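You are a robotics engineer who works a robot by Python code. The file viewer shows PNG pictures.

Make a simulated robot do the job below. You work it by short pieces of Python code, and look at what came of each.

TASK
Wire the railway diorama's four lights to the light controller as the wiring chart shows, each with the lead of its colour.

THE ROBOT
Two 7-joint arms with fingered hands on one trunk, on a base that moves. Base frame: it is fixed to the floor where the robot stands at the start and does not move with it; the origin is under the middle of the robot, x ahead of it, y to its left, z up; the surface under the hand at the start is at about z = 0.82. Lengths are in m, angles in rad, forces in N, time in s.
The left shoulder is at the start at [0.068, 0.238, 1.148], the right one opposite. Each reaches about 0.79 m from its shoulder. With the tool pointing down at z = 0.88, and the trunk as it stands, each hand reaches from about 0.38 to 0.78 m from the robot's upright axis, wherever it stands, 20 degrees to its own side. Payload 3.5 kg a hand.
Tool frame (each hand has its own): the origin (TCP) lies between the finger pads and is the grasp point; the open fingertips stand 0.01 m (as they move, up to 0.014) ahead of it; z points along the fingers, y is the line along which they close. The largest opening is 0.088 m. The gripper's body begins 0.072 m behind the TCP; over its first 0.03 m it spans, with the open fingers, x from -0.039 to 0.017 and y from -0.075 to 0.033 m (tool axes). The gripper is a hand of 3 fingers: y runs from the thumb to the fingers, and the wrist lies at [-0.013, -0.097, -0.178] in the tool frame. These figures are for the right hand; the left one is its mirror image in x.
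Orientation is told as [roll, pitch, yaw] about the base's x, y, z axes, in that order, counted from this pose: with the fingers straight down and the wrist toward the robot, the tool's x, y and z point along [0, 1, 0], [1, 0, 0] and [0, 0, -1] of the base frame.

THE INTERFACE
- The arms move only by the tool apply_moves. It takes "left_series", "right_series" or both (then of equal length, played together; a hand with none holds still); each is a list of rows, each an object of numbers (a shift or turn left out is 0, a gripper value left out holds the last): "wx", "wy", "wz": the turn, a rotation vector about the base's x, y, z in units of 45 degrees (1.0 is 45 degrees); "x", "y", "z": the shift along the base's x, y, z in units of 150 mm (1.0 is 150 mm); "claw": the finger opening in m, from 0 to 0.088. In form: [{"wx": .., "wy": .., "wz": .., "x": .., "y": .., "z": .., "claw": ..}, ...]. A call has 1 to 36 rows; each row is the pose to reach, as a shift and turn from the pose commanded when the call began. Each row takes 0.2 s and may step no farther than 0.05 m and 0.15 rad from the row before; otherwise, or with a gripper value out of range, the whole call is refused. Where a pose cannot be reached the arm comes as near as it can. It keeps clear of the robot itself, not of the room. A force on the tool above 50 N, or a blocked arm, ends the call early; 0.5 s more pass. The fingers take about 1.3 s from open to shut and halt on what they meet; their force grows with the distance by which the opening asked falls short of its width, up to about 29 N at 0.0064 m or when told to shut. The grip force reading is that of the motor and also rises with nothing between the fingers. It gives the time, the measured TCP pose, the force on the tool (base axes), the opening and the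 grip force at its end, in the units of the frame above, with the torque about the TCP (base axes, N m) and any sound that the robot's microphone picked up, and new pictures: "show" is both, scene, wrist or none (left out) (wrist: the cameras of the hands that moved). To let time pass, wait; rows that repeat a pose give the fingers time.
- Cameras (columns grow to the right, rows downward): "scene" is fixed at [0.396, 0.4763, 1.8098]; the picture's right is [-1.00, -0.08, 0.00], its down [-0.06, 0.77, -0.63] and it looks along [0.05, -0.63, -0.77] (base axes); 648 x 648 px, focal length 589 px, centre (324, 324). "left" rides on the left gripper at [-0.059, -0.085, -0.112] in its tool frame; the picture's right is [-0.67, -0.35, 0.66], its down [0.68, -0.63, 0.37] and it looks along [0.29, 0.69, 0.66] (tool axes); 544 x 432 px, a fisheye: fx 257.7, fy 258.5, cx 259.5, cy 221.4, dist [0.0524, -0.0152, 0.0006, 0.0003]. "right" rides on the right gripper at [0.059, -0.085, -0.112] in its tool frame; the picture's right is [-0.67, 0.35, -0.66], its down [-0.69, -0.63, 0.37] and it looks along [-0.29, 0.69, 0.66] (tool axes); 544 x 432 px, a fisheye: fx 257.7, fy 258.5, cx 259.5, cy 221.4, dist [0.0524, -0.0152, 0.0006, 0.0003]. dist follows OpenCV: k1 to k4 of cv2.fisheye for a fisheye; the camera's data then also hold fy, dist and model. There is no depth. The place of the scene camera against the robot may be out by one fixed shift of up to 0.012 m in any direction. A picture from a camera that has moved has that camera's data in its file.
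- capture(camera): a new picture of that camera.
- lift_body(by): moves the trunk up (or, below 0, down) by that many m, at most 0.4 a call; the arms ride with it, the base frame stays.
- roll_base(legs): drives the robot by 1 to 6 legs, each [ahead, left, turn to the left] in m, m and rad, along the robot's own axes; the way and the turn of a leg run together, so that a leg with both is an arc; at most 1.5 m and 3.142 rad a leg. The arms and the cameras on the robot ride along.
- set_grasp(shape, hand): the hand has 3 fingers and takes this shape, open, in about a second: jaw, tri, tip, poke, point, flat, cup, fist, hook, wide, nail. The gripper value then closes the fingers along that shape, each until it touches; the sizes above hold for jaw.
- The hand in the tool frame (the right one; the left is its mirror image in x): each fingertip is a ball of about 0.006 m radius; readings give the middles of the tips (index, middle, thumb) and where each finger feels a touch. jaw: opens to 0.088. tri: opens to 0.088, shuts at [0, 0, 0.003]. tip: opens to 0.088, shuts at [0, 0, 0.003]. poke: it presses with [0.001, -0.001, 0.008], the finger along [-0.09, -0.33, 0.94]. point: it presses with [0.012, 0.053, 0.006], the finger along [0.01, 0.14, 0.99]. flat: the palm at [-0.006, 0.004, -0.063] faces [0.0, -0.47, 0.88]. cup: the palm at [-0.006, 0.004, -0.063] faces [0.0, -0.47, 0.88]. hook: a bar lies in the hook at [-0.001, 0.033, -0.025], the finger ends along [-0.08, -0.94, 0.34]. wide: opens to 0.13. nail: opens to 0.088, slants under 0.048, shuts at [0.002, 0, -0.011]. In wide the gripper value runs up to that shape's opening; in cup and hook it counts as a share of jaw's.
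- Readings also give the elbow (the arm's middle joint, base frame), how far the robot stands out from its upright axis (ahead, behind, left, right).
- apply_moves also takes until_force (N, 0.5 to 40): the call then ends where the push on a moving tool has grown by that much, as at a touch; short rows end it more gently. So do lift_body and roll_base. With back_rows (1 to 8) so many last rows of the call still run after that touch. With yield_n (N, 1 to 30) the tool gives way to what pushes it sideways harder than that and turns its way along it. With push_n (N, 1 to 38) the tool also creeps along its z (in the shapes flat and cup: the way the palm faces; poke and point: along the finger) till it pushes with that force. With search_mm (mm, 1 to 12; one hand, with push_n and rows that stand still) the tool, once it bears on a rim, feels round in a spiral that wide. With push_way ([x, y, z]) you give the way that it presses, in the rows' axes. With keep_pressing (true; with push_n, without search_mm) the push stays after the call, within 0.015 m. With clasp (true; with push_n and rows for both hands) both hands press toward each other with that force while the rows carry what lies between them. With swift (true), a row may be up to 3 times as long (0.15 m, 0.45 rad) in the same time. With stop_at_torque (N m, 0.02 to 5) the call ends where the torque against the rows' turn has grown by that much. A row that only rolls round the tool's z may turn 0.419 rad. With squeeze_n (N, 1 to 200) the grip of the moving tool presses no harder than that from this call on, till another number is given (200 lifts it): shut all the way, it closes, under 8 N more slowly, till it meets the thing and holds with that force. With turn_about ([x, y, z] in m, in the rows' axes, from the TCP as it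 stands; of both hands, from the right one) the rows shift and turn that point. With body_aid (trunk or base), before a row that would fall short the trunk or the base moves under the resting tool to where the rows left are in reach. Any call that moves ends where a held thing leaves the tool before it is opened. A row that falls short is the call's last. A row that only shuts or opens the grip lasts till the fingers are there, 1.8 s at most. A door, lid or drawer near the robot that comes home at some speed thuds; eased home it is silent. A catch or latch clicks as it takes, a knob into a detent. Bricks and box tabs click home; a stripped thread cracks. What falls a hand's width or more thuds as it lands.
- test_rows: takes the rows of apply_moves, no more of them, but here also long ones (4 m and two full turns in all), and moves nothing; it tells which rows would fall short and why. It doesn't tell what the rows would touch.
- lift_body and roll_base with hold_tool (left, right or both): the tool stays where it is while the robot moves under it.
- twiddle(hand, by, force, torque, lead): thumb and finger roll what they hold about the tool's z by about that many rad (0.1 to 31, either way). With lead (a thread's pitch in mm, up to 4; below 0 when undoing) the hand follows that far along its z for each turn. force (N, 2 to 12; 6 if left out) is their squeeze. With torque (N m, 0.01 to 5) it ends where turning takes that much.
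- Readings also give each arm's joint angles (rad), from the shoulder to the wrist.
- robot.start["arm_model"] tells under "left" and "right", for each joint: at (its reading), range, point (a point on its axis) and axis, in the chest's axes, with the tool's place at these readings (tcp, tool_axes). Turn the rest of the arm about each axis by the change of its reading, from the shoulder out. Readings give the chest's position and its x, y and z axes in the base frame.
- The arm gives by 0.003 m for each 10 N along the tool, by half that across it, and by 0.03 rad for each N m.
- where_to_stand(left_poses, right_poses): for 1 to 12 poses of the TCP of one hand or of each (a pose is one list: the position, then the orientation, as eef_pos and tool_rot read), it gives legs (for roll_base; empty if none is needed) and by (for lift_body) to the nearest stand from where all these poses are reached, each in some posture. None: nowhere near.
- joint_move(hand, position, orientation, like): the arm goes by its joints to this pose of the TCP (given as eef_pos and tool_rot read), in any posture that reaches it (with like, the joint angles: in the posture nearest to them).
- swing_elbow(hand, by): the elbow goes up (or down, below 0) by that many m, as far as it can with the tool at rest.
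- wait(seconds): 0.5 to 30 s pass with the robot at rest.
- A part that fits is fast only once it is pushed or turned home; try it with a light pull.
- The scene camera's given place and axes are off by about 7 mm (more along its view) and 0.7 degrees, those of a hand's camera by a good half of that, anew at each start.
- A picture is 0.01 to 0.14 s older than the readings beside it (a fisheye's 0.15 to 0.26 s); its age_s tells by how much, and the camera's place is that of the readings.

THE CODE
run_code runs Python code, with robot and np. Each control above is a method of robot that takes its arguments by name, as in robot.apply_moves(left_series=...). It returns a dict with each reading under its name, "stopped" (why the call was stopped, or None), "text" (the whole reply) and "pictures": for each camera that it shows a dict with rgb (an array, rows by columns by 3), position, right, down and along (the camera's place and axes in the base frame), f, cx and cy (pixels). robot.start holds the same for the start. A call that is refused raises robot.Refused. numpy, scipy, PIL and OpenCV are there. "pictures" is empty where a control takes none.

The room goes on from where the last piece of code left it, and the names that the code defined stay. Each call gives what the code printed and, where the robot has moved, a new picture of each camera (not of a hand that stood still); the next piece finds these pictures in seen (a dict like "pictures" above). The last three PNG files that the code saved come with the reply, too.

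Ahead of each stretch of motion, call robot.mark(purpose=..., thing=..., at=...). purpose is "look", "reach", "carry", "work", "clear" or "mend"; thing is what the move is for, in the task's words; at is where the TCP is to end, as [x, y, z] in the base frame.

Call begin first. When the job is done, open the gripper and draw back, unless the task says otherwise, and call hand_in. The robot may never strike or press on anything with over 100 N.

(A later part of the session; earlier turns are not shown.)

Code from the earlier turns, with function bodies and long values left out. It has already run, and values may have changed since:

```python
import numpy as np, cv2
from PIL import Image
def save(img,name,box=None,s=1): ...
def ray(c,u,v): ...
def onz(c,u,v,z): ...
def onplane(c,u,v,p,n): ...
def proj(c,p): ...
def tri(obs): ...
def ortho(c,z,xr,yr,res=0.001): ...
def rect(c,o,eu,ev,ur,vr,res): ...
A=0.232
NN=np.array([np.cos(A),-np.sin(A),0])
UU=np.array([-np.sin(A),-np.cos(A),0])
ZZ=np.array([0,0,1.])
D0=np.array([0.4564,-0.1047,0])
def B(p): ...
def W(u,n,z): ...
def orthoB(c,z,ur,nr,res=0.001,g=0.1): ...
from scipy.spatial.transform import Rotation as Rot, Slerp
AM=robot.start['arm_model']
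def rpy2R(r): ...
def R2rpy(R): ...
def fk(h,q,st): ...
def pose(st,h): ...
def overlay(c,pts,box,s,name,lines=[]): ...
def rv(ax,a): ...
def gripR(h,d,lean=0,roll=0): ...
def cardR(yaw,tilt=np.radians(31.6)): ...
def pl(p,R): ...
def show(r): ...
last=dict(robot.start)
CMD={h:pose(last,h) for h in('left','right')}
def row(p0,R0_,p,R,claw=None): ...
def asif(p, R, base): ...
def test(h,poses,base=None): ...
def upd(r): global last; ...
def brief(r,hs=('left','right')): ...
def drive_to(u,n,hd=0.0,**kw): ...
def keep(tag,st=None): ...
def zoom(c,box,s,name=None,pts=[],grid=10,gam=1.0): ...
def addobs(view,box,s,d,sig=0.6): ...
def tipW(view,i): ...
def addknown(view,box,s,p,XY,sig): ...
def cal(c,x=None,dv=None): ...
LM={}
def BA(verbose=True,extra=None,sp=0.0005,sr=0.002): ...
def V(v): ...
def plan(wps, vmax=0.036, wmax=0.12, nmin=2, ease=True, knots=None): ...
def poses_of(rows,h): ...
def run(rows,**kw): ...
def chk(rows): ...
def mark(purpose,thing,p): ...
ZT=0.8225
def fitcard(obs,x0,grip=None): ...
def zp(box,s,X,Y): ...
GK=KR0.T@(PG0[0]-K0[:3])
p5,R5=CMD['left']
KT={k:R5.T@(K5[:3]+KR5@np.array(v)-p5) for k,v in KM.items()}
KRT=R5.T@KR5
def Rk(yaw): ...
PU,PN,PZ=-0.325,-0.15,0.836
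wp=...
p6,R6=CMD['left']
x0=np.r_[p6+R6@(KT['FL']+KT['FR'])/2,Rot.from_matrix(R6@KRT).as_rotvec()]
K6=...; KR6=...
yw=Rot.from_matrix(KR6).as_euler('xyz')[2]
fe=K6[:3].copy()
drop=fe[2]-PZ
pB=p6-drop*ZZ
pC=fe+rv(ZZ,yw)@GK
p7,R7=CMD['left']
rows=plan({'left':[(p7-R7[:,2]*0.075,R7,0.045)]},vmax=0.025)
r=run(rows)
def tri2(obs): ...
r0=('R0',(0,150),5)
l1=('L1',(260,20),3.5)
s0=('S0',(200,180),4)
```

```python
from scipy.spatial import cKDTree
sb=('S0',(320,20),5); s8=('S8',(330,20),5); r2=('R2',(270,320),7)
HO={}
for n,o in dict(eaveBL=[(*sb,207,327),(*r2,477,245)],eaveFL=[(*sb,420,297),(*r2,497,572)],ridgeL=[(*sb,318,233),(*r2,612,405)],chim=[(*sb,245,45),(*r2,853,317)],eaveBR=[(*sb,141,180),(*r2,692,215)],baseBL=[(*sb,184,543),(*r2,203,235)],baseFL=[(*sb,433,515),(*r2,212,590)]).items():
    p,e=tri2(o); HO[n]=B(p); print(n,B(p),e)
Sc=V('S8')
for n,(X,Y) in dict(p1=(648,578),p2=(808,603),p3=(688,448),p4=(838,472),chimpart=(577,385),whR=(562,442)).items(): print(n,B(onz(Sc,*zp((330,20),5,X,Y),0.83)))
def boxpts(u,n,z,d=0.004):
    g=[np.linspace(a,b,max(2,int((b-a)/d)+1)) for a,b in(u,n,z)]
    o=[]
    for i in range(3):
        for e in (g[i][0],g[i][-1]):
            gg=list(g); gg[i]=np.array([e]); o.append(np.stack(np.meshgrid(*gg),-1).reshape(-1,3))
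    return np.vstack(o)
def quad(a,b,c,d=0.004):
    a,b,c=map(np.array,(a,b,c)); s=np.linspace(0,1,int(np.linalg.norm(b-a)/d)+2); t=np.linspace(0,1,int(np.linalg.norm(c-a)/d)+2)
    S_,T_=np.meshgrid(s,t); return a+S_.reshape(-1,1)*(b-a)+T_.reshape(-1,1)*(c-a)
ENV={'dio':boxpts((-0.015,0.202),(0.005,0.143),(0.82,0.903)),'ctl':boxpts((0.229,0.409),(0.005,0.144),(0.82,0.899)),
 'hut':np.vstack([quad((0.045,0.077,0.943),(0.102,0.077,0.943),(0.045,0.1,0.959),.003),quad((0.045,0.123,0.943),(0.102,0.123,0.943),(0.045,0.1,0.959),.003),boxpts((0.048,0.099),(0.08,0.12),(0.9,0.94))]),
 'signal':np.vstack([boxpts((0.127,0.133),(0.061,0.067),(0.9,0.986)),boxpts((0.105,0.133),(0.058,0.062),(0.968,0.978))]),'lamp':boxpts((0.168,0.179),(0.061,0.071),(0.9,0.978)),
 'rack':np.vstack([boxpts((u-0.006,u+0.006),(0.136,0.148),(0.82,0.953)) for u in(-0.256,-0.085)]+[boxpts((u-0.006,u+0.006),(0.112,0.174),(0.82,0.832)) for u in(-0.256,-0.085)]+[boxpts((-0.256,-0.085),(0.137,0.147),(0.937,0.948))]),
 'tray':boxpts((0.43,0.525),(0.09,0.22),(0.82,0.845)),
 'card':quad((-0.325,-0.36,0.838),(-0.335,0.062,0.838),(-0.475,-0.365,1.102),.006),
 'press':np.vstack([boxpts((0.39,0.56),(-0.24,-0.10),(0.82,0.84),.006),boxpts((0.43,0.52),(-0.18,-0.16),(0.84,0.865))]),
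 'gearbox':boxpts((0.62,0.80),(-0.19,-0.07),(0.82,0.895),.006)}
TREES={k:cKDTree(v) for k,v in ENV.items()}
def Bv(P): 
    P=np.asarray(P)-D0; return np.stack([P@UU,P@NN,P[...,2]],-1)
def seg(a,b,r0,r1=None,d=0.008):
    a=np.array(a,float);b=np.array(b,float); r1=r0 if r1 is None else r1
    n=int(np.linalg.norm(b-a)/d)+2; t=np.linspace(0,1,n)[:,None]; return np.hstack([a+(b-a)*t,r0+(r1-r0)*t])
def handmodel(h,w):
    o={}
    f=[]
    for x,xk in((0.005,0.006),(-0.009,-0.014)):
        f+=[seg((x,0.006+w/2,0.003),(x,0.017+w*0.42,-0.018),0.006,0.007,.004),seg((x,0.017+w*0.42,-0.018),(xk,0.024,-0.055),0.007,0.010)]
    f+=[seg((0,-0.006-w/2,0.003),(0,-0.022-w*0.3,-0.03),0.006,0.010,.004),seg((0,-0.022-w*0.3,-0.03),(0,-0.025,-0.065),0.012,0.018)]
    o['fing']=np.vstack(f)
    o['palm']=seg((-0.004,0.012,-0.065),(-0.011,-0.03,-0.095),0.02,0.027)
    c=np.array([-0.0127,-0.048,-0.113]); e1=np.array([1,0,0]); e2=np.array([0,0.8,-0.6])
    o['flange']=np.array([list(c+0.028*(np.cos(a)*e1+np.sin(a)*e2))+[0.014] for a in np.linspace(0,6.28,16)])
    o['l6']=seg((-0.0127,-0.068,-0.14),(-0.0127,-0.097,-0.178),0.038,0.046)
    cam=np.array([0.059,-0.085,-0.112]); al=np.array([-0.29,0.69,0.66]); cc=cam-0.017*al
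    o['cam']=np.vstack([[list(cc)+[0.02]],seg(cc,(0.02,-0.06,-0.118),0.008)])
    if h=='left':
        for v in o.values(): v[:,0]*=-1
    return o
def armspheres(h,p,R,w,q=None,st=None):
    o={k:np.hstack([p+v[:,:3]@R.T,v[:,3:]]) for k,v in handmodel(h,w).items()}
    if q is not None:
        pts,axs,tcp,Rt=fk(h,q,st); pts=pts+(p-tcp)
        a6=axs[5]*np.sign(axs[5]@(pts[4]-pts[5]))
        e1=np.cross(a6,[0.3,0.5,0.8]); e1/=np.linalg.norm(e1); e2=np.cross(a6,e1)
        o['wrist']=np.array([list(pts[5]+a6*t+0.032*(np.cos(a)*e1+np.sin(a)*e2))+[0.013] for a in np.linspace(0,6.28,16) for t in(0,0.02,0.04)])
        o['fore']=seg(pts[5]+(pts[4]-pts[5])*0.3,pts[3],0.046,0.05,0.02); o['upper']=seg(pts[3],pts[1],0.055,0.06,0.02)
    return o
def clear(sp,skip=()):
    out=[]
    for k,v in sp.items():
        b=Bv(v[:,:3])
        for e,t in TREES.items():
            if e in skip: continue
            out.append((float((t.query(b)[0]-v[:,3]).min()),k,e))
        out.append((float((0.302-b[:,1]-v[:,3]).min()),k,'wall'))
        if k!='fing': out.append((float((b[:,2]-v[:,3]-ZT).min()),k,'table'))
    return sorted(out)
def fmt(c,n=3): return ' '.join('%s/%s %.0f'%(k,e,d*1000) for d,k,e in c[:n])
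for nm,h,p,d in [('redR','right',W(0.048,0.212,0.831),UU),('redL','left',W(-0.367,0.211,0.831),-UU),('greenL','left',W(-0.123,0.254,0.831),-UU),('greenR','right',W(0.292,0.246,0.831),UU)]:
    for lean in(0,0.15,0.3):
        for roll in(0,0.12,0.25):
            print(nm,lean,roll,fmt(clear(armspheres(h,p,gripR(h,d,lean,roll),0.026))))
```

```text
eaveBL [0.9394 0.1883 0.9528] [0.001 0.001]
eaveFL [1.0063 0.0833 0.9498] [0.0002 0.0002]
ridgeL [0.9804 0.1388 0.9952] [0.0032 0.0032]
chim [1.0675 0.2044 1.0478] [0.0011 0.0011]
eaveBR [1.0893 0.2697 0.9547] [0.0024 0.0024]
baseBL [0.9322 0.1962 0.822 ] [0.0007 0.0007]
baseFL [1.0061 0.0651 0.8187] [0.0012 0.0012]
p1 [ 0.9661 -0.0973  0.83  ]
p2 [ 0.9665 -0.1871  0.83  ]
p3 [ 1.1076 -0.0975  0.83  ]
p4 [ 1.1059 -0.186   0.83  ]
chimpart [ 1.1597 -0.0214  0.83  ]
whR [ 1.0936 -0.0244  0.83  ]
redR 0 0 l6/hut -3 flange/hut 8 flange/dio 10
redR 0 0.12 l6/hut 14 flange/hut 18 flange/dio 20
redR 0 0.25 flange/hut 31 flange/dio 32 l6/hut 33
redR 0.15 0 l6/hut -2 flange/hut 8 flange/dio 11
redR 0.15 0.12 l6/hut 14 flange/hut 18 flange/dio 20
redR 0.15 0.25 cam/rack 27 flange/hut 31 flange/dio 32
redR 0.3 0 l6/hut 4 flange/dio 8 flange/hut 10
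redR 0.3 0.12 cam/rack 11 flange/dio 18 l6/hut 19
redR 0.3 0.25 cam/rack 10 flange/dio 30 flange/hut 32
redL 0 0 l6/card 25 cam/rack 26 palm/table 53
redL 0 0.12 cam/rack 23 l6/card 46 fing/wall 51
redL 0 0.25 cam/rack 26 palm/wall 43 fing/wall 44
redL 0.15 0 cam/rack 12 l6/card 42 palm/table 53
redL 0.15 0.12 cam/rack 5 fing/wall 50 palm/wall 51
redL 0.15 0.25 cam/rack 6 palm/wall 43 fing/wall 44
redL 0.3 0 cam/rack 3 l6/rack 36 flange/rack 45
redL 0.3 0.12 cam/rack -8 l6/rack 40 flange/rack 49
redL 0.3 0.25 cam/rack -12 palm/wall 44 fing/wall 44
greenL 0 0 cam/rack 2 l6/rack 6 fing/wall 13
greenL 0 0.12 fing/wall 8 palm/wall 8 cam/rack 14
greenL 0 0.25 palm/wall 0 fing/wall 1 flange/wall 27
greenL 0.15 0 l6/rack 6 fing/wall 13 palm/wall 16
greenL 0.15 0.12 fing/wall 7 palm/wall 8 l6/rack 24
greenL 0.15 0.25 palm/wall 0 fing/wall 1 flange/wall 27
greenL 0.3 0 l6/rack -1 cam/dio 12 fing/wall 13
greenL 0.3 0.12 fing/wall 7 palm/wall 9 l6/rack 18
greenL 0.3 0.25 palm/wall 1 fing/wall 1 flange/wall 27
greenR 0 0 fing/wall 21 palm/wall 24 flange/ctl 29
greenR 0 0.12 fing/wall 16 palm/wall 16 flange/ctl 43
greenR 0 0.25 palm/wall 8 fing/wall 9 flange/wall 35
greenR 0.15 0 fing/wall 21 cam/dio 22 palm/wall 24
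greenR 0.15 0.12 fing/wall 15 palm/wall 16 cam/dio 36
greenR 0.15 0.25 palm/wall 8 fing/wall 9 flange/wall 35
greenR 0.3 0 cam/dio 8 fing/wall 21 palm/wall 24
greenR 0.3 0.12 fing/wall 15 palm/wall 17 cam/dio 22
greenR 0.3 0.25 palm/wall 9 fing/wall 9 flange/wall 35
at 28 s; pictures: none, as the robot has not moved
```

```python
def chest_for(u,n,lift,hd=0.0):
    pit=np.interp(lift,[-0.2,0,0.18,0.23],[0.35,0.143,0.0097,0.0]); fx=np.interp(lift,[-0.2,0,0.18,0.23],[0.07,0.0138,-0.0267,-0.03])
    Rz=rv(ZZ,-A+hd); C=Rz@rv([0,1,0],pit)
    return {'chest axes':C.T,'chest position':W(u,n,0)+Rz@np.array([fx,0,1.1478+lift*1.02])}
def ikstep(h,q,st,p,R,it=30,lam=0.02,elb=None):
    q=np.array(q,float); rg=np.array(AM[h]['range'])
    for _ in range(it):
        pts,axs,tcp,Rt=fk(h,q,st)
        e=np.r_[p-tcp,0.2*Rot.from_matrix(R@Rt.T).as_rotvec()]
        J=np.vstack([np.cross(axs,tcp-pts).T,0.2*axs.T])
        if elb is not None:
            Je=np.cross(axs,pts[3]-pts).T; Je[:,3:]=0
            e=np.r_[e,0.05*(elb-pts[3])]; J=np.vstack([J,0.05*Je])
        dq=np.linalg.solve(J.T@J+lam**2*0.1*np.eye(7),J.T@e)
        m=np.abs(dq).max()
        q=np.clip(q+dq*min(1,0.3/max(m,1e-9)),rg[:,0],rg[:,1])
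        if m<1e-4: break
    pts,axs,tcp,Rt=fk(h,q,st)
    return q,np.linalg.norm(p-tcp),Rot.from_matrix(R@Rt.T).magnitude(),pts[3]
def follow(h,q,seq,n=12,pr=True,w=0.026,skip=()):
    # seq: [(p,R,st),...], the first is the start
    out=[]
    for (p0,Ra,s0),(p1,Rb,s1) in zip(seq[:-1],seq[1:]):
        worst=(9,'','');me=0
        for t in np.arange(1,n+1)/n:
            p=p0+(p1-p0)*t; R=Rot.from_rotvec(t*Rot.from_matrix(Rb@Ra.T).as_rotvec()).as_matrix()@Ra
            s={k:np.array(s0[k])*(1-t)+np.array(s1[k])*t for k in('chest axes','chest position')}
            q,ep,er,el=ikstep(h,q,s,p,R,8); me=max(me,ep)
            c=clear(armspheres(h,p,R,w,q,s),skip); worst=min(worst,c[0])
        if pr: print(' ',h,np.round(B(p1),3),'q',np.round(q,2),'err %.3f %.3f'%(me,er),'elb',np.round(B(el),2),'| path',fmt([worst]),'| end',fmt(c))
    return q
# how well does the plain follower predict the robot's own elbow?
q=follow('left',[1.384,0.565,-1.229,1.857,1.972,-1.93,2.131],[(p5,R5,last)]+[(p,R,last) for p,R,_ in wp],skip=('card',)); print('actual [0.691, 1.874, -1.019, 1.981, 2.007, -1.415, 2.346]')
sA=last; sB=chest_for(-0.07,-0.471,0.18); sC=chest_for(-0.07,-0.471,0.0); sD=chest_for(0.15,-0.471,0.0)
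RL=gripR('left',-UU,0.05,0); RR=gripR('right',UU,0.1,0.15); IL=gripR('left',NN,0.05); IR=gripR('right',NN,0.1)
follow('left',last['left_joint angles'],[(*CMD['left'],sA),(W(-0.255,0.19,1.15),RL,sA),(W(-0.367,0.19,1.15),RL,sB),(W(-0.367,0.19,0.97),RL,sC),(W(-0.367,0.211,0.831),RL,sC),(W(-0.3,0.2,1.15),RL,sC),(W(-0.08,0.2,1.15),RL,sD),(W(0.03,-0.07,1.1),IL,sD),(W(0.03,-0.03,0.863),IL,sD)])
follow('right',last['right_joint angles'],[(*CMD['right'],sA),(W(0.16,0.19,1.15),RR,sA),(W(0.048,0.19,1.15),RR,sB),(W(0.048,0.19,0.97),RR,sC),(W(0.048,0.212,0.831),RR,sC),(W(0.04,0.2,1.15),RR,sC),(W(0.26,0.2,1.15),RR,sD),(W(0.29,-0.07,1.1),IR,sD),(W(0.29,-0.03,0.863),IR,sD)])
```

```text
left [-0.18  -0.135  1.125] q [ 1.06  1.26 -1.02  2.21  1.97 -1.82  1.78] err 0.000 0.000 elb [-0.44 -0.27  1.33] | path fing/signal 207 | end fing/dio 286 fing/rack 291 palm/rack 303
  left [-0.33  -0.145  1.125] q [ 0.82  1.71 -0.95  2.14  1.97 -1.54  1.75] err 0.000 0.000 elb [-0.49 -0.39  1.39] | path fing/rack 291 | end fing/rack 309 palm/rack 327 palm/table 333
  left [-0.41 -0.15  1.12] q [ 0.75  1.86 -1.01  2.02  2.02 -1.45  2.18] err 0.000 0.000 elb [-0.49 -0.42  1.42] | path fing/rack 312 | end palm/table 328 fing/rack 351 cam/wall 376
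  left [-0.431 -0.15   1.104] q [ 0.72  1.86 -1.04  1.97  2.   -1.42  2.35] err 0.000 0.000 elb [-0.49 -0.42  1.42] | path palm/table 312 | end palm/table 312 fing/rack 354 cam/wall 369
actual [0.691, 1.874, -1.019, 1.981, 2.007, -1.415, 2.346]
  left [-0.255  0.19   1.15 ] q [ 1.2   0.78 -0.86  0.99  1.35 -1.31  0.77] err 0.000 0.000 elb [-0.34 -0.18  1.3 ] | path fing/card 28 | end fing/wall 77 palm/wall 80 flange/wall 124
  left [-0.367  0.19   1.15 ] q [ 1.19  0.8  -0.86  1.03  1.36 -1.32  0.79] err 0.000 0.000 elb [-0.45 -0.18  1.3 ] | path fing/wall 77 | end fing/wall 77 palm/wall 80 flange/wall 124
  left [-0.367  0.19   0.97 ] q [ 1.22  0.98 -0.81  1.33  1.38 -1.42  0.96] err 0.000 0.000 elb [-0.49 -0.16  1.11] | path upper/card -47 | end upper/card -47 fore/card -41 fing/wall 77
  left [-0.367  0.211  0.831] q [ 1.1   0.78 -0.87  1.03  1.14 -1.07  0.79] err 0.000 0.000 elb [-0.45 -0.16  1.05] | path upper/card -53 | end upper/card -49 fore/card -47 cam/rack 21
  left [-0.3   0.2   1.15] q [ 1.64  0.85 -0.79  1.11  1.62 -1.83  1.08] err 0.000 0.000 elb [-0.43 -0.12  1.2 ] | path upper/card -52 | end upper/card 59 fore/card 64 fing/wall 67
  left [-0.08  0.2   1.15] q [ 1.64  0.85 -0.79  1.11  1.62 -1.83  1.08] err 0.000 0.000 elb [-0.21 -0.12  1.2 ] | path fing/wall 67 | end fing/wall 67 palm/wall 70 flange/wall 114
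  left [ 0.03 -0.07  1.1 ] q [ 1.22  1.02 -0.46  2.04  2.42 -1.82  0.26] err 0.000 0.000 elb [-0.28 -0.17  1.12] | path fing/wall 89 | end upper/card 126 fore/card 131 fing/signal 172
  left [ 0.03  -0.03   0.863] q [ 0.7   0.71 -0.49  1.87  1.85 -1.68 -0.23] err 0.000 0.000 elb [-0.25 -0.23  0.96] | path fing/dio 16 | end fing/dio 16 palm/dio 22 flange/dio 51
  right [0.16 0.19 1.15] q [ 1.53  0.39 -1.29  0.62 -2.29  1.38 -2.97] err 0.000 0.000 elb [ 0.27 -0.14  1.35] | path fing/wall 70 | end fing/wall 70 palm/wall 70 flange/wall 104
  right [0.048 0.19  1.15 ] q [ 1.54  0.4  -1.3   0.64 -2.3   1.39 -2.96] err 0.000 0.000 elb [ 0.17 -0.14  1.35] | path fing/wall 70 | end fing/wall 70 palm/wall 70 flange/wall 104
  right [0.048 0.19  0.97 ] q [ 1.64  0.63 -1.31  1.08 -2.39  1.5  -2.76] err 0.000 0.000 elb [ 0.22 -0.1   1.17] | path fing/hut 49 | end fing/hut 49 fing/dio 66 fing/wall 70
  right [0.048 0.212 0.831] q [ 1.44  0.39 -1.29  0.69 -2.41  1.19 -2.77] err 0.000 0.000 elb [ 0.17 -0.11  1.09] | path l6/hut 19 | end l6/hut 19 fore/signal 19 flange/hut 20
  right [0.04 0.2  1.15] q [ 2.03  0.55 -1.46  0.69 -2.1   1.69 -3.  ] err 0.004 0.113 elb [ 0.17 -0.12  1.27] | path flange/hut 25 | end fing/wall 60 palm/wall 60 flange/wall 94
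  right [0.26 0.2  1.15] q [ 2.14  0.54 -1.81  0.69 -1.72  1.53 -3.  ] err 0.003 0.065 elb [ 0.38 -0.12  1.29] | path fing/wall 60 | end fing/wall 60 palm/wall 60 flange/wall 94
  right [ 0.29 -0.07  1.1 ] q [ 1.58  1.34 -1.01  2.02 -1.4   1.33 -3.  ] err 0.034 1.071 elb [ 0.62 -0.22  1.22] | path fing/wall 82 | end fing/lamp 188 fing/ctl 203 fing/signal 209
  right [ 0.29  -0.03   0.863] q [ 1.25  1.13 -1.3   1.86 -1.59  0.88 -3.  ] err 0.039 1.160 elb [ 0.6  -0.19  1.12] | path fing/ctl 19 | end fing/ctl 19 palm/ctl 27 flange/ctl 53
at 28 s; pictures: none, as the robot has not moved
```

```python
rng=np.random.default_rng(0)
def elbow_at(h,st,p,R,phi):
    pts,_,_,_=fk(h,AM[h]['at'],st); sh=pts[1]
    wr=p+R@np.array([0.0127 if h=='left' else -0.0127,-0.097,-0.178]); d=wr-sh; L=np.linalg.norm(d); d/=L
    up=ZZ-(ZZ@d)*d; up/=np.linalg.norm(up); out=np.cross(up,d)*(1 if h=='left' else -1)
    r=np.sqrt(max(0.297**2-(L/2)**2,0.03**2)); return sh+d*L*0.51+r*(np.cos(phi)*out+np.sin(phi)*up)
def sols(h,st,p,R,phis=(0,0.6,1.1,1.5),w=0.026,skip=()):
    for phi in phis:
        e=elbow_at(h,st,p,R,phi); got=[]
        for k in range(14):
            q0=np.r_[1.3+phi*0.4,0.8,-0.8-phi*0.8,1.3,rng.uniform(-2.5,2.5),(1.3 if k%2 else -1.3),rng.uniform(-2.5,2.5)]
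            q,ep,er,el=ikstep(h,q0,st,p,R,40,elb=e); q,ep,er,el=ikstep(h,q,st,p,R,10)
            if ep<0.001 and er<0.01 and np.linalg.norm(el-e)<0.05 and not any(np.abs(q-g).max()<0.5 for g in got):
                got.append(q); print('  phi',phi,np.round(q,2),'elb',np.round(B(el),2),fmt(clear(armspheres(h,p,R,w,q,st),skip)))
sC=chest_for(-0.05,-0.471,0.0)
print('R pick'); sols('right',sC,W(0.048,0.212,0.831),RR)
print('R ins'); sols('right',sD,W(0.29,-0.02,0.863),IR)
print('L pick'); sols('left',sC,W(-0.367,0.211,0.831),RL)
print('L ins'); sols('left',sD,W(0.03,-0.02,0.863),IL)
```

```text
R pick
  phi 0 [ 1.47  0.33 -1.32  0.62  1.4  -1.18  1.03] elb [ 0.17 -0.11  1.09] l6/hut 19 fore/signal 20 flange/hut 20
  phi 0 [ 1.47  0.33 -1.32  0.62 -2.38  1.18 -2.76] elb [ 0.17 -0.11  1.09] l6/hut 19 fore/signal 20 flange/hut 20
  phi 0.6 [ 1.63  0.32 -1.87  0.62  1.85 -0.96  1.01] elb [ 0.16 -0.1   1.12] l6/hut 19 flange/hut 20 wrist/hut 23
  phi 0.6 [ 1.63  0.32 -1.88  0.62 -1.8   0.96 -2.64] elb [ 0.16 -0.1   1.12] l6/hut 19 flange/hut 20 flange/dio 23
  phi 1.1 [ 1.75  0.24 -2.34  0.62  2.31 -0.79  0.9 ] elb [ 0.14 -0.1   1.14] l6/hut 19 flange/hut 20 flange/dio 23
  phi 1.1 [ 1.75  0.24 -2.34  0.62 -1.24  0.78 -2.65] elb [ 0.14 -0.1   1.14] l6/hut 19 flange/hut 20 flange/dio 23
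  phi 1.5 [ 1.79  0.19 -2.57  0.62  2.58 -0.72  0.8 ] elb [ 0.12 -0.1   1.15] l6/hut 19 flange/hut 20 flange/dio 23
  phi 1.5 [ 1.79  0.19 -2.57  0.62 -0.93  0.72 -2.71] elb [ 0.12 -0.1   1.15] l6/hut 19 flange/hut 20 flange/dio 23
R ins
  phi 0 [ 1.1   1.12 -1.14  1.88  1.96 -0.97 -0.52] elb [ 0.61 -0.2   1.1 ] fing/ctl 9 palm/ctl 20 flange/ctl 50
  phi 0 [ 1.1   1.12 -1.14  1.88 -1.7   0.97  2.11] elb [ 0.61 -0.2   1.1 ] fing/ctl 9 palm/ctl 20 flange/ctl 50
  phi 0.6 [ 1.73  1.12 -2.    1.88  2.41 -0.44 -1.02] elb [ 0.57 -0.17  1.21] fing/ctl 9 palm/ctl 20 flange/ctl 50
  phi 0.6 [ 1.74  1.12 -2.    1.88 -0.95  0.44  1.9 ] elb [ 0.57 -0.17  1.21] fing/ctl 9 palm/ctl 20 flange/ctl 50
  phi 1.1 [ 2.1   0.86 -2.55  1.87  0.53  0.38  0.66] elb [ 0.49 -0.14  1.28] fing/ctl 9 palm/ctl 20 flange/ctl 50
  phi 1.1 [ 2.1   0.86 -2.55  1.87 -2.42 -0.38 -2.29] elb [ 0.49 -0.14  1.28] fing/ctl 9 palm/ctl 20 flange/ctl 50
L pick
  phi 0 [ 1.2   0.87 -1.14  1.01  1.29 -0.91  0.79] elb [-0.45 -0.16  1.08] upper/card -37 fore/card -32 cam/rack 21
  phi 0 [ 1.2   0.87 -1.14  1.01 -2.34  0.91 -2.84] elb [-0.45 -0.16  1.08] upper/card -37 fore/card -32 wrist/card 21
  phi 0.6 [ 1.51  0.89 -1.82  1.02  1.56 -0.59  0.86] elb [-0.43 -0.13  1.14] fore/card 7 upper/card 8 cam/rack 21
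  phi 0.6 [ 1.51  0.89 -1.82  1.02 -1.88  0.59 -2.58] elb [-0.43 -0.13  1.14] fore/card 7 upper/card 8 cam/rack 21
  phi 1.1 [ 1.73  0.77 -2.38  1.01  1.96 -0.3   0.73] elb [-0.39 -0.12  1.18] cam/rack 21 fore/card 21 l6/card 31
  phi 1.1 [ 1.73  0.77 -2.38  1.01 -1.32  0.3  -2.56] elb [-0.39 -0.12  1.18] cam/rack 21 fore/card 22 wrist/card 29
L ins
  phi 0 [ 1.14  1.06 -1.16  1.84  1.98 -1.01 -0.46] elb [-0.29 -0.19  1.09] fing/dio 6 palm/dio 15 flange/dio 50
  phi 0 [ 1.14  1.06 -1.16  1.84 -1.7   1.01  2.14] elb [-0.29 -0.19  1.09] fing/dio 6 palm/dio 15 flange/dio 50
  phi 0.6 [ 1.73  1.06 -1.97  1.84  2.44 -0.49 -0.95] elb [-0.26 -0.15  1.21] fing/dio 6 palm/dio 15 flange/dio 50
  phi 0.6 [ 1.73  1.06 -1.97  1.84 -0.95  0.49  1.94] elb [-0.26 -0.15  1.21] fing/dio 6 palm/dio 15 flange/dio 50
  phi 1.1 [ 2.08  0.81 -2.51  1.83  0.42  0.4   0.83] elb [-0.17 -0.13  1.28] fing/dio 6 palm/dio 15 flange/dio 50
  phi 1.1 [ 2.08  0.81 -2.51  1.83 -2.52 -0.4  -2.11] elb [-0.17 -0.13  1.28] fing/dio 6 palm/dio 15 flange/dio 50
at 28 s; pictures: none, as the robot has not moved
```

```python
_as=armspheres
def armspheres(h,p,R,w,q=None,st=None):
    o=_as(h,p,R,w,q,st)
    if q is not None: o['fore'][:,3]-=0.004; o['upper'][:,3]-=0.007
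    return o
def solA(h,st,p,R,phi):
    e=elbow_at(h,st,p,R,phi); q0=np.r_[1.3+phi*0.4,0.8,-1.1-phi*1.0,1.0,1.5,-1.0,0.5]
    q,ep,er,el=ikstep(h,q0,st,p,R,40,elb=e); return ikstep(h,q,st,p,R,10)
for bu in(-0.06,-0.03,0.0):
  for lf in(0.0,-0.04):
    s=chest_for(bu,-0.469,lf); print('base',bu,'lift',lf)
    for h,p,R,phis in(('left',W(-0.367,0.211,0.831),gripR('left',-UU,0.08,0),(0.3,0.7)),('right',W(0.048,0.212,0.831),gripR('right',UU,0.15,0.12),(0,0.6))):
        for phi in phis:
            q,ep,er,el=solA(h,s,p,R,phi); print('  ',h,phi,np.round(q,2),'%.4f'%ep,fmt(clear(armspheres(h,p,R,0.026,q,s))))
```

```text
base -0.06 lift 0.0
   left 0.3 [ 1.36  0.89 -1.49  1.05  1.35 -0.79  0.92] 0.0000 upper/card -17 fore/card -15 cam/rack 18
   left 0.7 [ 1.57  0.86 -1.95  1.05  1.52 -0.57  0.97] 0.0000 fore/card 17 cam/rack 18 upper/card 24
   right 0 [ 1.45  0.37 -1.32  0.72  1.32 -1.21  1.1 ] 0.0000 l6/hut 14 flange/hut 18 flange/dio 20
   right 0.6 [ 1.64  0.36 -1.88  0.72  1.73 -0.97  1.11] 0.0000 l6/hut 14 flange/hut 18 flange/dio 20
base -0.06 lift -0.04
   left 0.3 [ 1.46  1.01 -1.49  1.21  1.38 -0.89  0.99] 0.0000 upper/card -41 fore/card -39 cam/rack 18
   left 0.7 [ 1.72  0.97 -1.98  1.21  1.52 -0.63  1.04] 0.0000 fore/card 7 upper/card 9 cam/rack 18
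   right 0 [ 1.52  0.49 -1.3   0.94  1.37 -1.36  1.22] 0.0000 fore/signal 13 l6/hut 14 flange/hut 18
   right 0.6 [ 1.77  0.49 -1.87  0.94  1.72 -1.04  1.23] 0.0000 l6/hut 14 flange/hut 18 wrist/hut 19
base -0.03 lift 0.0
   left 0.3 [ 1.33  0.93 -1.47  1.01  1.41 -0.76  0.8 ] 0.0000 upper/card -0 fore/card 2 cam/rack 18
   left 0.7 [ 1.55  0.9  -1.93  1.01  1.61 -0.53  0.82] 0.0000 cam/rack 18 fore/card 20 wrist/card 33
   right 0 [ 1.48  0.27 -1.33  0.6   1.33 -1.2   1.09] 0.0000 l6/hut 14 flange/hut 18 flange/dio 20
   right 0.6 [ 1.64  0.26 -1.88  0.6   1.78 -1.    1.09] 0.0000 l6/hut 14 flange/hut 18 flange/dio 20
base -0.03 lift -0.04
   left 0.3 [ 1.43  1.05 -1.46  1.18  1.42 -0.85  0.89] 0.0000 upper/card -25 fore/card -23 cam/rack 18
   left 0.7 [ 1.69  1.02 -1.97  1.18  1.58 -0.59  0.91] 0.0000 fore/card 16 cam/rack 18 upper/card 19
   right 0 [ 1.55  0.41 -1.31  0.86  1.37 -1.36  1.23] 0.0000 fore/signal 13 l6/hut 14 flange/hut 18
   right 0.6 [ 1.78  0.4  -1.87  0.86  1.75 -1.07  1.24] 0.0000 l6/hut 14 flange/hut 18 wrist/hut 18
base 0.0 lift 0.0
   left 0.3 [ 1.31  0.95 -1.44  0.96  1.49 -0.73  0.66] 0.0000 fore/card 14 cam/rack 18 upper/card 18
   left 0.7 [ 1.52  0.93 -1.91  0.95  1.72 -0.51  0.65] 0.0000 cam/rack 18 fore/card 23 l6/card 34
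   right 0 [ 1.52  0.12 -1.31  0.39  1.35 -1.17  1.01] 0.0000 l6/hut 14 flange/hut 18 flange/dio 20
   right 0.6 [ 1.62  0.12 -1.83  0.39  1.81 -1.04  1.01] 0.0000 l6/hut 14 flange/hut 18 flange/dio 20
base 0.0 lift -0.04
   left 0.3 [ 1.41  1.08 -1.44  1.13  1.48 -0.81  0.76] 0.0000 upper/card -7 fore/card -5 cam/rack 18
   left 0.7 [ 1.67  1.05 -1.96  1.13  1.68 -0.56  0.76] 0.0000 cam/rack 18 fore/card 19 upper/card 34
   right 0 [ 1.58  0.31 -1.31  0.75  1.37 -1.36  1.22] 0.0000 fore/signal 13 l6/hut 14 flange/hut 18
   right 0.6 [ 1.78  0.3  -1.86  0.75  1.78 -1.1   1.22] 0.0000 l6/hut 14 flange/hut 18 wrist/hut 19
at 28 s; pictures: none, as the robot has not moved
```

```python
RL=gripR('left',-UU,0.08,0); RR=gripR('right',UU,0.15,0.14)
tR=W(0.112,0.13,1.19)
qa,ep,er,el=solA('right',last,tR,RR,0.35); print(qa,ep,B(el))
q0=np.array(last['right_joint angles'])
for t in np.linspace(0,1,9):
    pts,axs,tcp,Rt=fk('right',q0+(qa-q0)*t,last); print(np.round(B(tcp),3),fmt(clear(armspheres('right',tcp,Rt,0.088,q0+(qa-q0)*t,last))))
rows=plan({'left':[(W(-0.40,-0.06,1.19),rv(ZZ,0.9)@cardR(-A,0.3),None),(W(-0.305,0.15,1.17),RL,0.03)]})
chk(rows)
q=follow('left',last['left_joint angles'],[(*CMD['left'],last)]+[(p,R,last) for p,R in poses_of(rows,'left')[2::3]],n=3)
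```

```text
[ 1.7178  0.5288 -1.5647  1.0876  1.7957 -1.4582  1.3468] 8.649143354425607e-10 [ 0.297  -0.1464  1.4084]
[ 0.467 -0.003  1.227] fing/wall 244 palm/wall 273 flange/wall 317
[0.349 0.051 1.263] fing/wall 192 palm/wall 227 flange/wall 276
[0.279 0.106 1.333] fing/wall 145 palm/wall 185 flange/wall 238
[0.261 0.167 1.386] fing/wall 96 palm/wall 147 cam/wall 202
[0.265 0.22  1.389] fing/wall 53 palm/wall 114 flange/wall 173
[0.26  0.249 1.344] fing/wall 26 palm/wall 89 flange/wall 154
[0.228 0.24  1.279] fing/wall 20 palm/wall 79 flange/wall 142
[0.175 0.196 1.222] fing/wall 51 palm/wall 92 flange/wall 144
[0.112 0.13  1.19 ] fing/wall 109 palm/wall 131 flange/wall 165
14 rows: ['every row is in reach']
  left [-0.452 -0.119  1.173] q [ 0.79  1.84 -0.89  1.85  2.09 -1.66  2.09] err 0.000 0.000 elb [-0.49 -0.42  1.42] | path fing/card 38 | end fing/card 55 palm/card 105 flange/card 178
  left [-0.399 -0.059  1.19 ] q [ 0.93  1.61 -0.83  1.85  1.95 -1.83  1.97] err 0.000 0.000 elb [-0.48 -0.36  1.38] | path fing/card 66 | end fing/card 96 palm/card 137 flange/card 206
  left [-0.354  0.017  1.188] q [ 1.    1.34 -0.8   1.72  1.72 -1.8   1.63] err 0.000 0.000 elb [-0.46 -0.3   1.34] | path fing/card 107 | end fing/card 133 palm/card 169 upper/card 195
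  left [-0.316  0.114  1.177] q [ 1.05  1.06 -0.75  1.4   1.45 -1.56  1.06] err 0.000 0.000 elb [-0.41 -0.24  1.31] | path fing/card 144 | end fing/wall 151 palm/wall 153 upper/card 167
at 28 s; pictures: scene
```

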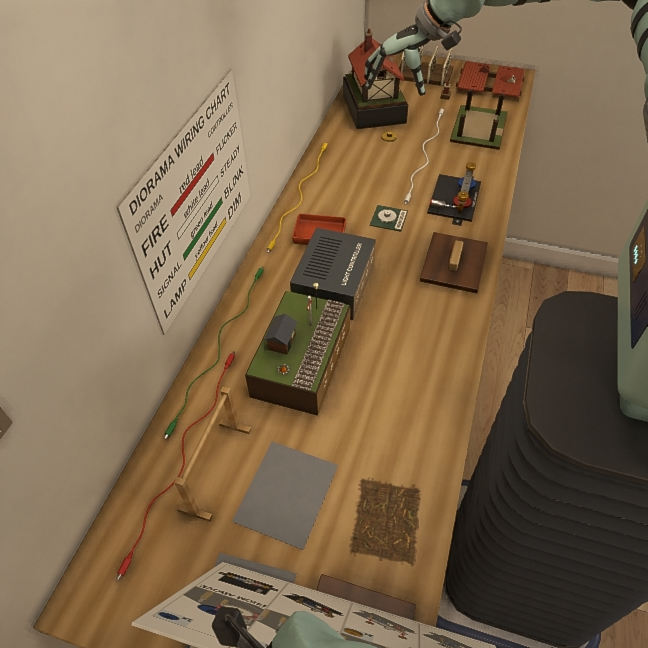

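```python
tR=W(0.2,0.02,1.21)
qa,ep,er,el=solA('right',last,tR,RR,0.3); print(qa,ep,B(el))
print(min(clear(armspheres('right',*fk('right',q0+(qa-q0)*t,last)[2:],0.088))[0] for t in np.linspace(0,1,15)))
mark('reach','red lead',W(0.048,0.212,0.831))
r=upd(robot.joint_move(hand='right',position=[float(x) for x in tR],orientation=[float(x) for x in R2rpy(RR)],like=[float(x) for x in qa])); brief(r,['right'])
if r['right_joint angles'][5]<0:
    rows=plan({'left':[(W(-0.40,-0.06,1.19),rv(ZZ,0.9)@cardR(-A,0.3),None),(W(-0.305,0.16,1.18),RL,0.033)],
               'right':[(W(0.16,0.07,1.2),RR,0.06),(W(0.112,0.15,1.18),RR,0.033)]})
    if chk(rows):
        r=run(rows); r=drive_to(-0.02,-0.470); brief(r)
```

```text
[ 1.7023  1.0148 -1.5161  1.8297  1.7687 -1.5844  1.646 ] 1.2443867393000442e-10 [ 0.4298 -0.1981  1.4387]
(0.11999681959344641, 'fing', 'wall')
t 32.2 stopped: None | base [ 0.0426 -0.4714] 0.002 chest [-0.0378, -0.0283, 1.3316]
  right B [0.1999 0.0211 1.2105] rot [-0.152, 0.138, -0.234] F [0.8, 0.1, 0.1] T [-0.05, 0.01, -0.01] w 0.0877 g 0.0 elb [ 0.4312 -0.1973  1.44  ] q [1.716, 1.03, -1.52, 1.854, 1.773, -1.588, 1.658]
14 rows: ['every row is in reach']
t 36.0 stopped: None | base [ 0.0426 -0.4714] 0.002 chest [-0.0366, -0.0286, 1.3323]
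  left B [-0.305   0.1584  1.1816] rot [0.074, 0.002, -0.229] F [-0.6, 0.2, -0.1] T [-0.01, -0.03, -0.01] w 0.0327 g 0.0 elb [-0.3887 -0.2097  1.3057] q [1.121, 0.96, -0.749, 1.223, 1.422, -1.45, 0.815]
  right B [0.1128 0.1486 1.179 ] rot [-0.152, 0.14, -0.234] F [-0.3, 0.4, 0.1] T [-0.01, 0.0, -0.01] w 0.0326 g 0.2 elb [ 0.2924 -0.1432  1.3869] q [1.656, 0.489, -1.464, 1.002, 1.724, -1.496, 1.302]
  >> left joints allow a turn about the tool's z of: [0.873, -1.571]
  >> right joints allow a turn about the tool's z of: [0.698, -1.047]
t 37.6 stopped: None | base [-0.0223 -0.4722] 0.003 chest [-0.0172, 0.0401, 1.3327]
  left B [-0.3742  0.1609  1.1786] rot [0.069, 0.004, -0.231] F [-0.4, -0.3, 0.0] T [-0.02, -0.02, -0.04] w 0.0327 g 0.1 elb [-0.4509 -0.2095  1.3062] q [1.121, 0.96, -0.749, 1.223, 1.422, -1.45, 0.813]
  right B [0.043  0.1496 1.1792] rot [-0.153, 0.142, -0.232] F [0.3, 0.2, 1.0] T [-0.05, 0.01, 0.0] w 0.0326 g 0.1 elb [ 0.2272 -0.1402  1.3856] q [1.655, 0.489, -1.461, 1.0, 1.73, -1.496, 1.297]
at 38 s; pictures: scene, right, left
```

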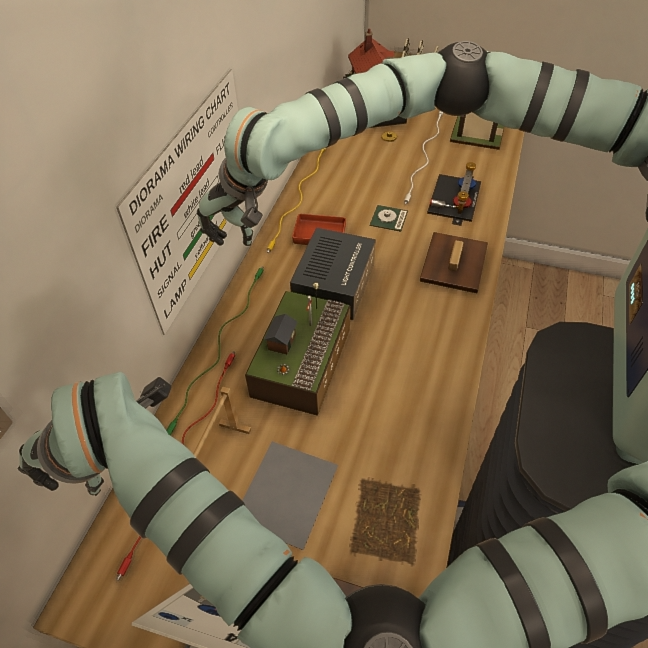

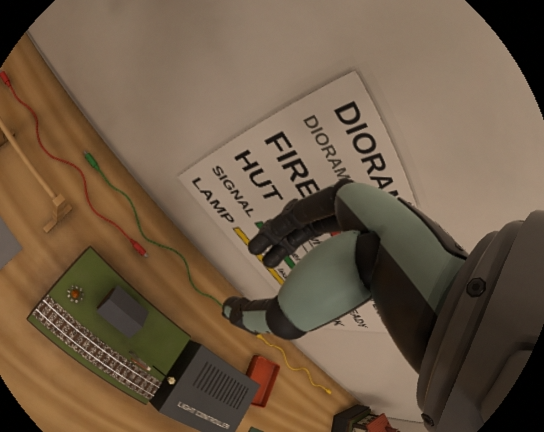

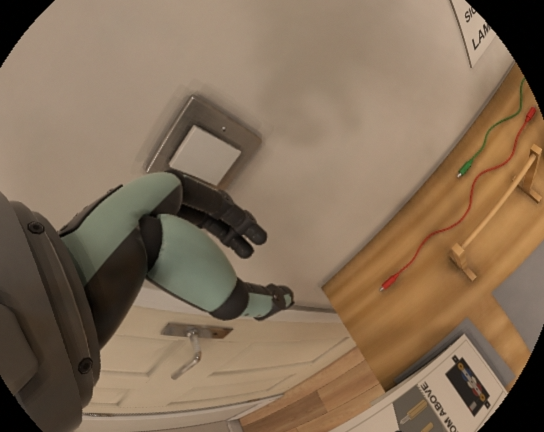

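```python
keep('9')
sC=chest_for(-0.022,-0.472,0.0)
pL=CMD['left'][0]; pR=CMD['right'][0]
for phi in(0.6,0.8,1.0):
    q,ep,er,el=ikstep('left',last['left_joint angles'],last,*CMD['left'],40,elb=elbow_at('left',last,*CMD['left'],phi)); print(phi,np.round(q,2),B(el))
    follow('left',q,[(pL,RL,last),(pL-0.18*ZZ,RL,sC),(W(-0.367,0.211,0.9),RL,sC),(W(-0.367,0.211,0.831),RL,sC),(W(-0.30,0.19,1.14),RL,sC)])
follow('right',last['right_joint angles'],[(pR,RR,last),(pR-0.18*ZZ,RR,sC),(W(0.048,0.212,0.95),RR,sC),(W(0.048,0.212,0.831),RR,sC),(W(0.04,0.19,1.14),RR,sC)])
```

```text
0.6 [ 1.72  1.07 -1.91  1.22  1.85 -0.82  0.76] [-0.4421 -0.2049  1.4302]
  left [-0.374  0.161  0.999] q [ 1.89  1.26 -1.93  1.44  1.73 -0.85  0.89] err 0.000 0.000 elb [-0.46 -0.2   1.26] | path flange/card 71 | end flange/card 71 l6/card 81 fing/card 83
  left [-0.367  0.211  0.9  ] q [ 1.66  1.   -1.9   1.09  1.72 -0.66  0.76] err 0.000 0.000 elb [-0.42 -0.15  1.19] | path fore/card 49 | end fore/card 49 cam/rack 55 fing/wall 56
  left [-0.367  0.211  0.831] q [ 1.53  0.9  -1.91  0.97  1.66 -0.53  0.75] err 0.000 0.000 elb [-0.4  -0.14  1.15] | path cam/rack 18 | end cam/rack 18 fore/card 20 l6/card 34
  left [-0.3   0.19  1.14] q [ 2.12  1.07 -1.85  1.19  2.05 -1.21  0.87] err 0.000 0.000 elb [-0.4  -0.17  1.31] | path cam/rack 21 | end fing/wall 77 palm/wall 80 flange/wall 124
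0.8 [ 1.84  1.02 -2.16  1.21  2.   -0.69  0.69] [-0.4248 -0.2013  1.4534]
  left [-0.374  0.161  0.999] q [ 2.07  1.19 -2.24  1.44  1.83 -0.68  0.84] err 0.000 0.000 elb [-0.44 -0.19  1.29] | path flange/card 71 | end flange/card 71 l6/card 81 fing/card 83
  left [-0.367  0.211  0.9  ] q [ 1.77  0.95 -2.16  1.09  1.88 -0.53  0.71] err 0.000 0.000 elb [-0.4  -0.14  1.21] | path cam/rack 55 | end cam/rack 55 fore/card 55 fing/wall 56
  left [-0.367  0.211  0.831] q [ 1.63  0.85 -2.16  0.97  1.83 -0.41  0.71] err 0.000 0.000 elb [-0.39 -0.13  1.16] | path cam/rack 18 | end cam/rack 18 fore/card 26 l6/card 34
  left [-0.3   0.19  1.14] q [ 2.25  1.03 -2.11  1.19  2.19 -1.06  0.79] err 0.000 0.000 elb [-0.38 -0.18  1.33] | path cam/rack 21 | end fing/wall 77 palm/wall 80 flange/wall 124
1.0 [ 1.94  0.95 -2.4   1.21  2.19 -0.56  0.57] [-0.4032 -0.1968  1.4729]
  left [-0.374  0.161  0.999] q [ 2.23  1.07 -2.55  1.43  2.03 -0.47  0.71] err 0.000 0.000 elb [-0.41 -0.19  1.32] | path flange/card 71 | end flange/card 71 l6/card 81 fing/card 83
  left [-0.367  0.211  0.9  ] q [ 1.87  0.88 -2.39  1.08  2.1  -0.4   0.59] err 0.000 0.000 elb [-0.38 -0.13  1.23] | path cam/rack 55 | end cam/rack 55 fing/wall 56 palm/wall 59
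  left [-0.367  0.211  0.831] q [ 1.71  0.79 -2.39  0.96  2.07 -0.3   0.58] err 0.000 0.000 elb [-0.37 -0.12  1.18] | path cam/rack 18 | end cam/rack 18 fore/card 32 l6/card 34
  left [-0.3   0.19  1.14] q [ 2.36  0.95 -2.37  1.18  2.37 -0.93  0.67] err 0.000 0.000 elb [-0.36 -0.18  1.35] | path cam/rack 21 | end fing/wall 77 palm/wall 80 flange/wall 124
  right [0.043 0.15  0.999] q [ 1.8   0.61 -1.46  1.24  1.73 -1.58  1.48] err 0.000 0.000 elb [ 0.25 -0.1   1.21] | path fing/hut 44 | end fing/hut 44 fing/dio 87 fing/signal 88
  right [0.048 0.212 0.95 ] q [ 1.71  0.38 -1.43  0.73  1.65 -1.4   1.14] err 0.000 0.000 elb [ 0.19 -0.1   1.16] | path fing/hut 43 | end fing/wall 48 palm/wall 49 fing/dio 62
  right [0.048 0.212 0.831] q [ 1.54  0.18 -1.48  0.43  1.52 -1.13  0.99] err 0.000 0.000 elb [ 0.15 -0.11  1.09] | path l6/hut 17 | end l6/hut 17 flange/hut 20 flange/dio 22
  right [0.04 0.19 1.14] q [ 2.    0.42 -1.32  0.66  1.92 -1.78  1.15] err 0.000 0.000 elb [ 0.18 -0.11  1.26] | path flange/hut 23 | end fing/wall 70 palm/wall 71 flange/wall 105
at 38 s; pictures: none, as the robot has not moved
```

```python
mark('reach','red lead',W(-0.367,0.211,0.831))
r=upd(robot.swing_elbow(hand='left',by=0.14)); brief(r,['left'])
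if r['left_elbow'][2]>1.425:
    r=upd(robot.lift_body(by=-0.18)); brief(r); print(r['chest axes'])
    for h in('left','right'): print(fmt(clear(armspheres(h,*CMD[h],0.033,r[h+'_joint angles'],r))))
```

```text
t 39.4 stopped: None | base [-0.0219 -0.4722] 0.003 chest [-0.0203, 0.0327, 1.333]
  left B [-0.3674  0.1618  1.1821] rot [0.072, 0.002, -0.23] F [-0.6, 0.1, -0.1] T [-0.01, -0.04, -0.01] w 0.0327 g 0.0 elb [-0.4268 -0.2084  1.4459] q [1.787, 1.061, -2.035, 1.23, 1.906, -0.757, 0.744]
t 42.2 stopped: None | base [-0.0219 -0.4722] 0.003 chest [0.018, 0.0252, 1.1496]
  left B [-0.3686  0.1597  1.0031] rot [0.072, 0.004, -0.23] F [-0.2, -0.7, -0.1] T [-0.03, 0.02, 0.0] w 0.0322 g 0.1 elb [-0.4821 -0.2016  1.2007] q [1.513, 1.283, -1.319, 1.487, 1.6, -1.171, 0.967]
  right B [0.0497 0.1483 1.0011] rot [-0.149, 0.137, -0.231] F [0.1, 0.5, 0.4] T [-0.04, 0.01, 0.03] w 0.0326 g 0.1 elb [ 0.2676 -0.0988  1.1701] q [1.623, 0.607, -1.162, 1.297, 1.614, -1.81, 1.525]
[[0.9641, -0.2253, -0.1406], [0.2274, 0.9738, -0.0009], [0.1371, -0.0311, 0.9901]]
upper/card 43 fore/card 47 flange/card 76
fing/hut 43 fing/signal 81 fing/dio 89
at 42 s; pictures: scene, right, left
```

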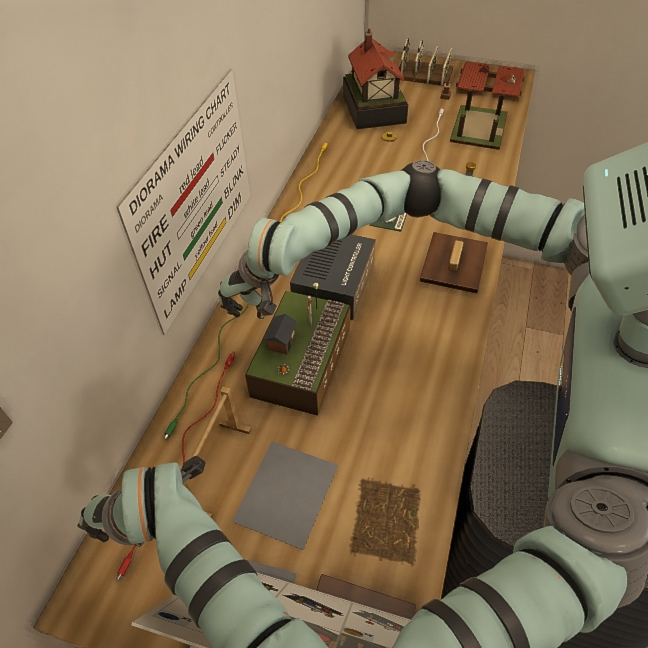

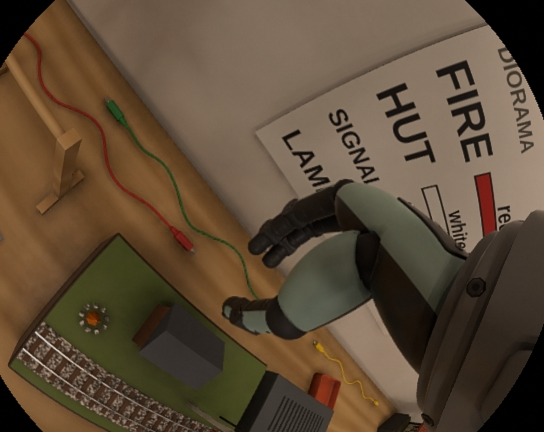

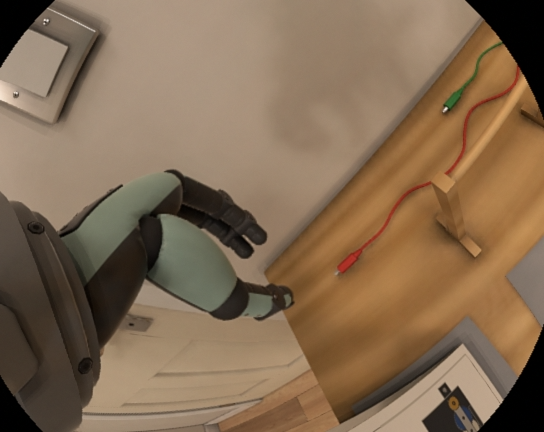

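```python
keep('10')
zoom(V('R10'),(30,80,270,330),5,'a.png',[LM[k] for k in('redR','greenL','dTBL','rackR','fire','chBL')])
zoom(V('L10'),(310,70,544,350),4.5,'b.png',[LM[k] for k in('redL','greenL','rackL','m2BR','m1BL')])
a=zoom(V('R10'),(160,215,210,265),12); b=zoom(V('L10'),(325,238,375,288),12); Image.fromarray(np.hstack([a,b])).save('c.png')
```

```text
at 42 s; pictures: a.png, b.png, c.png
```

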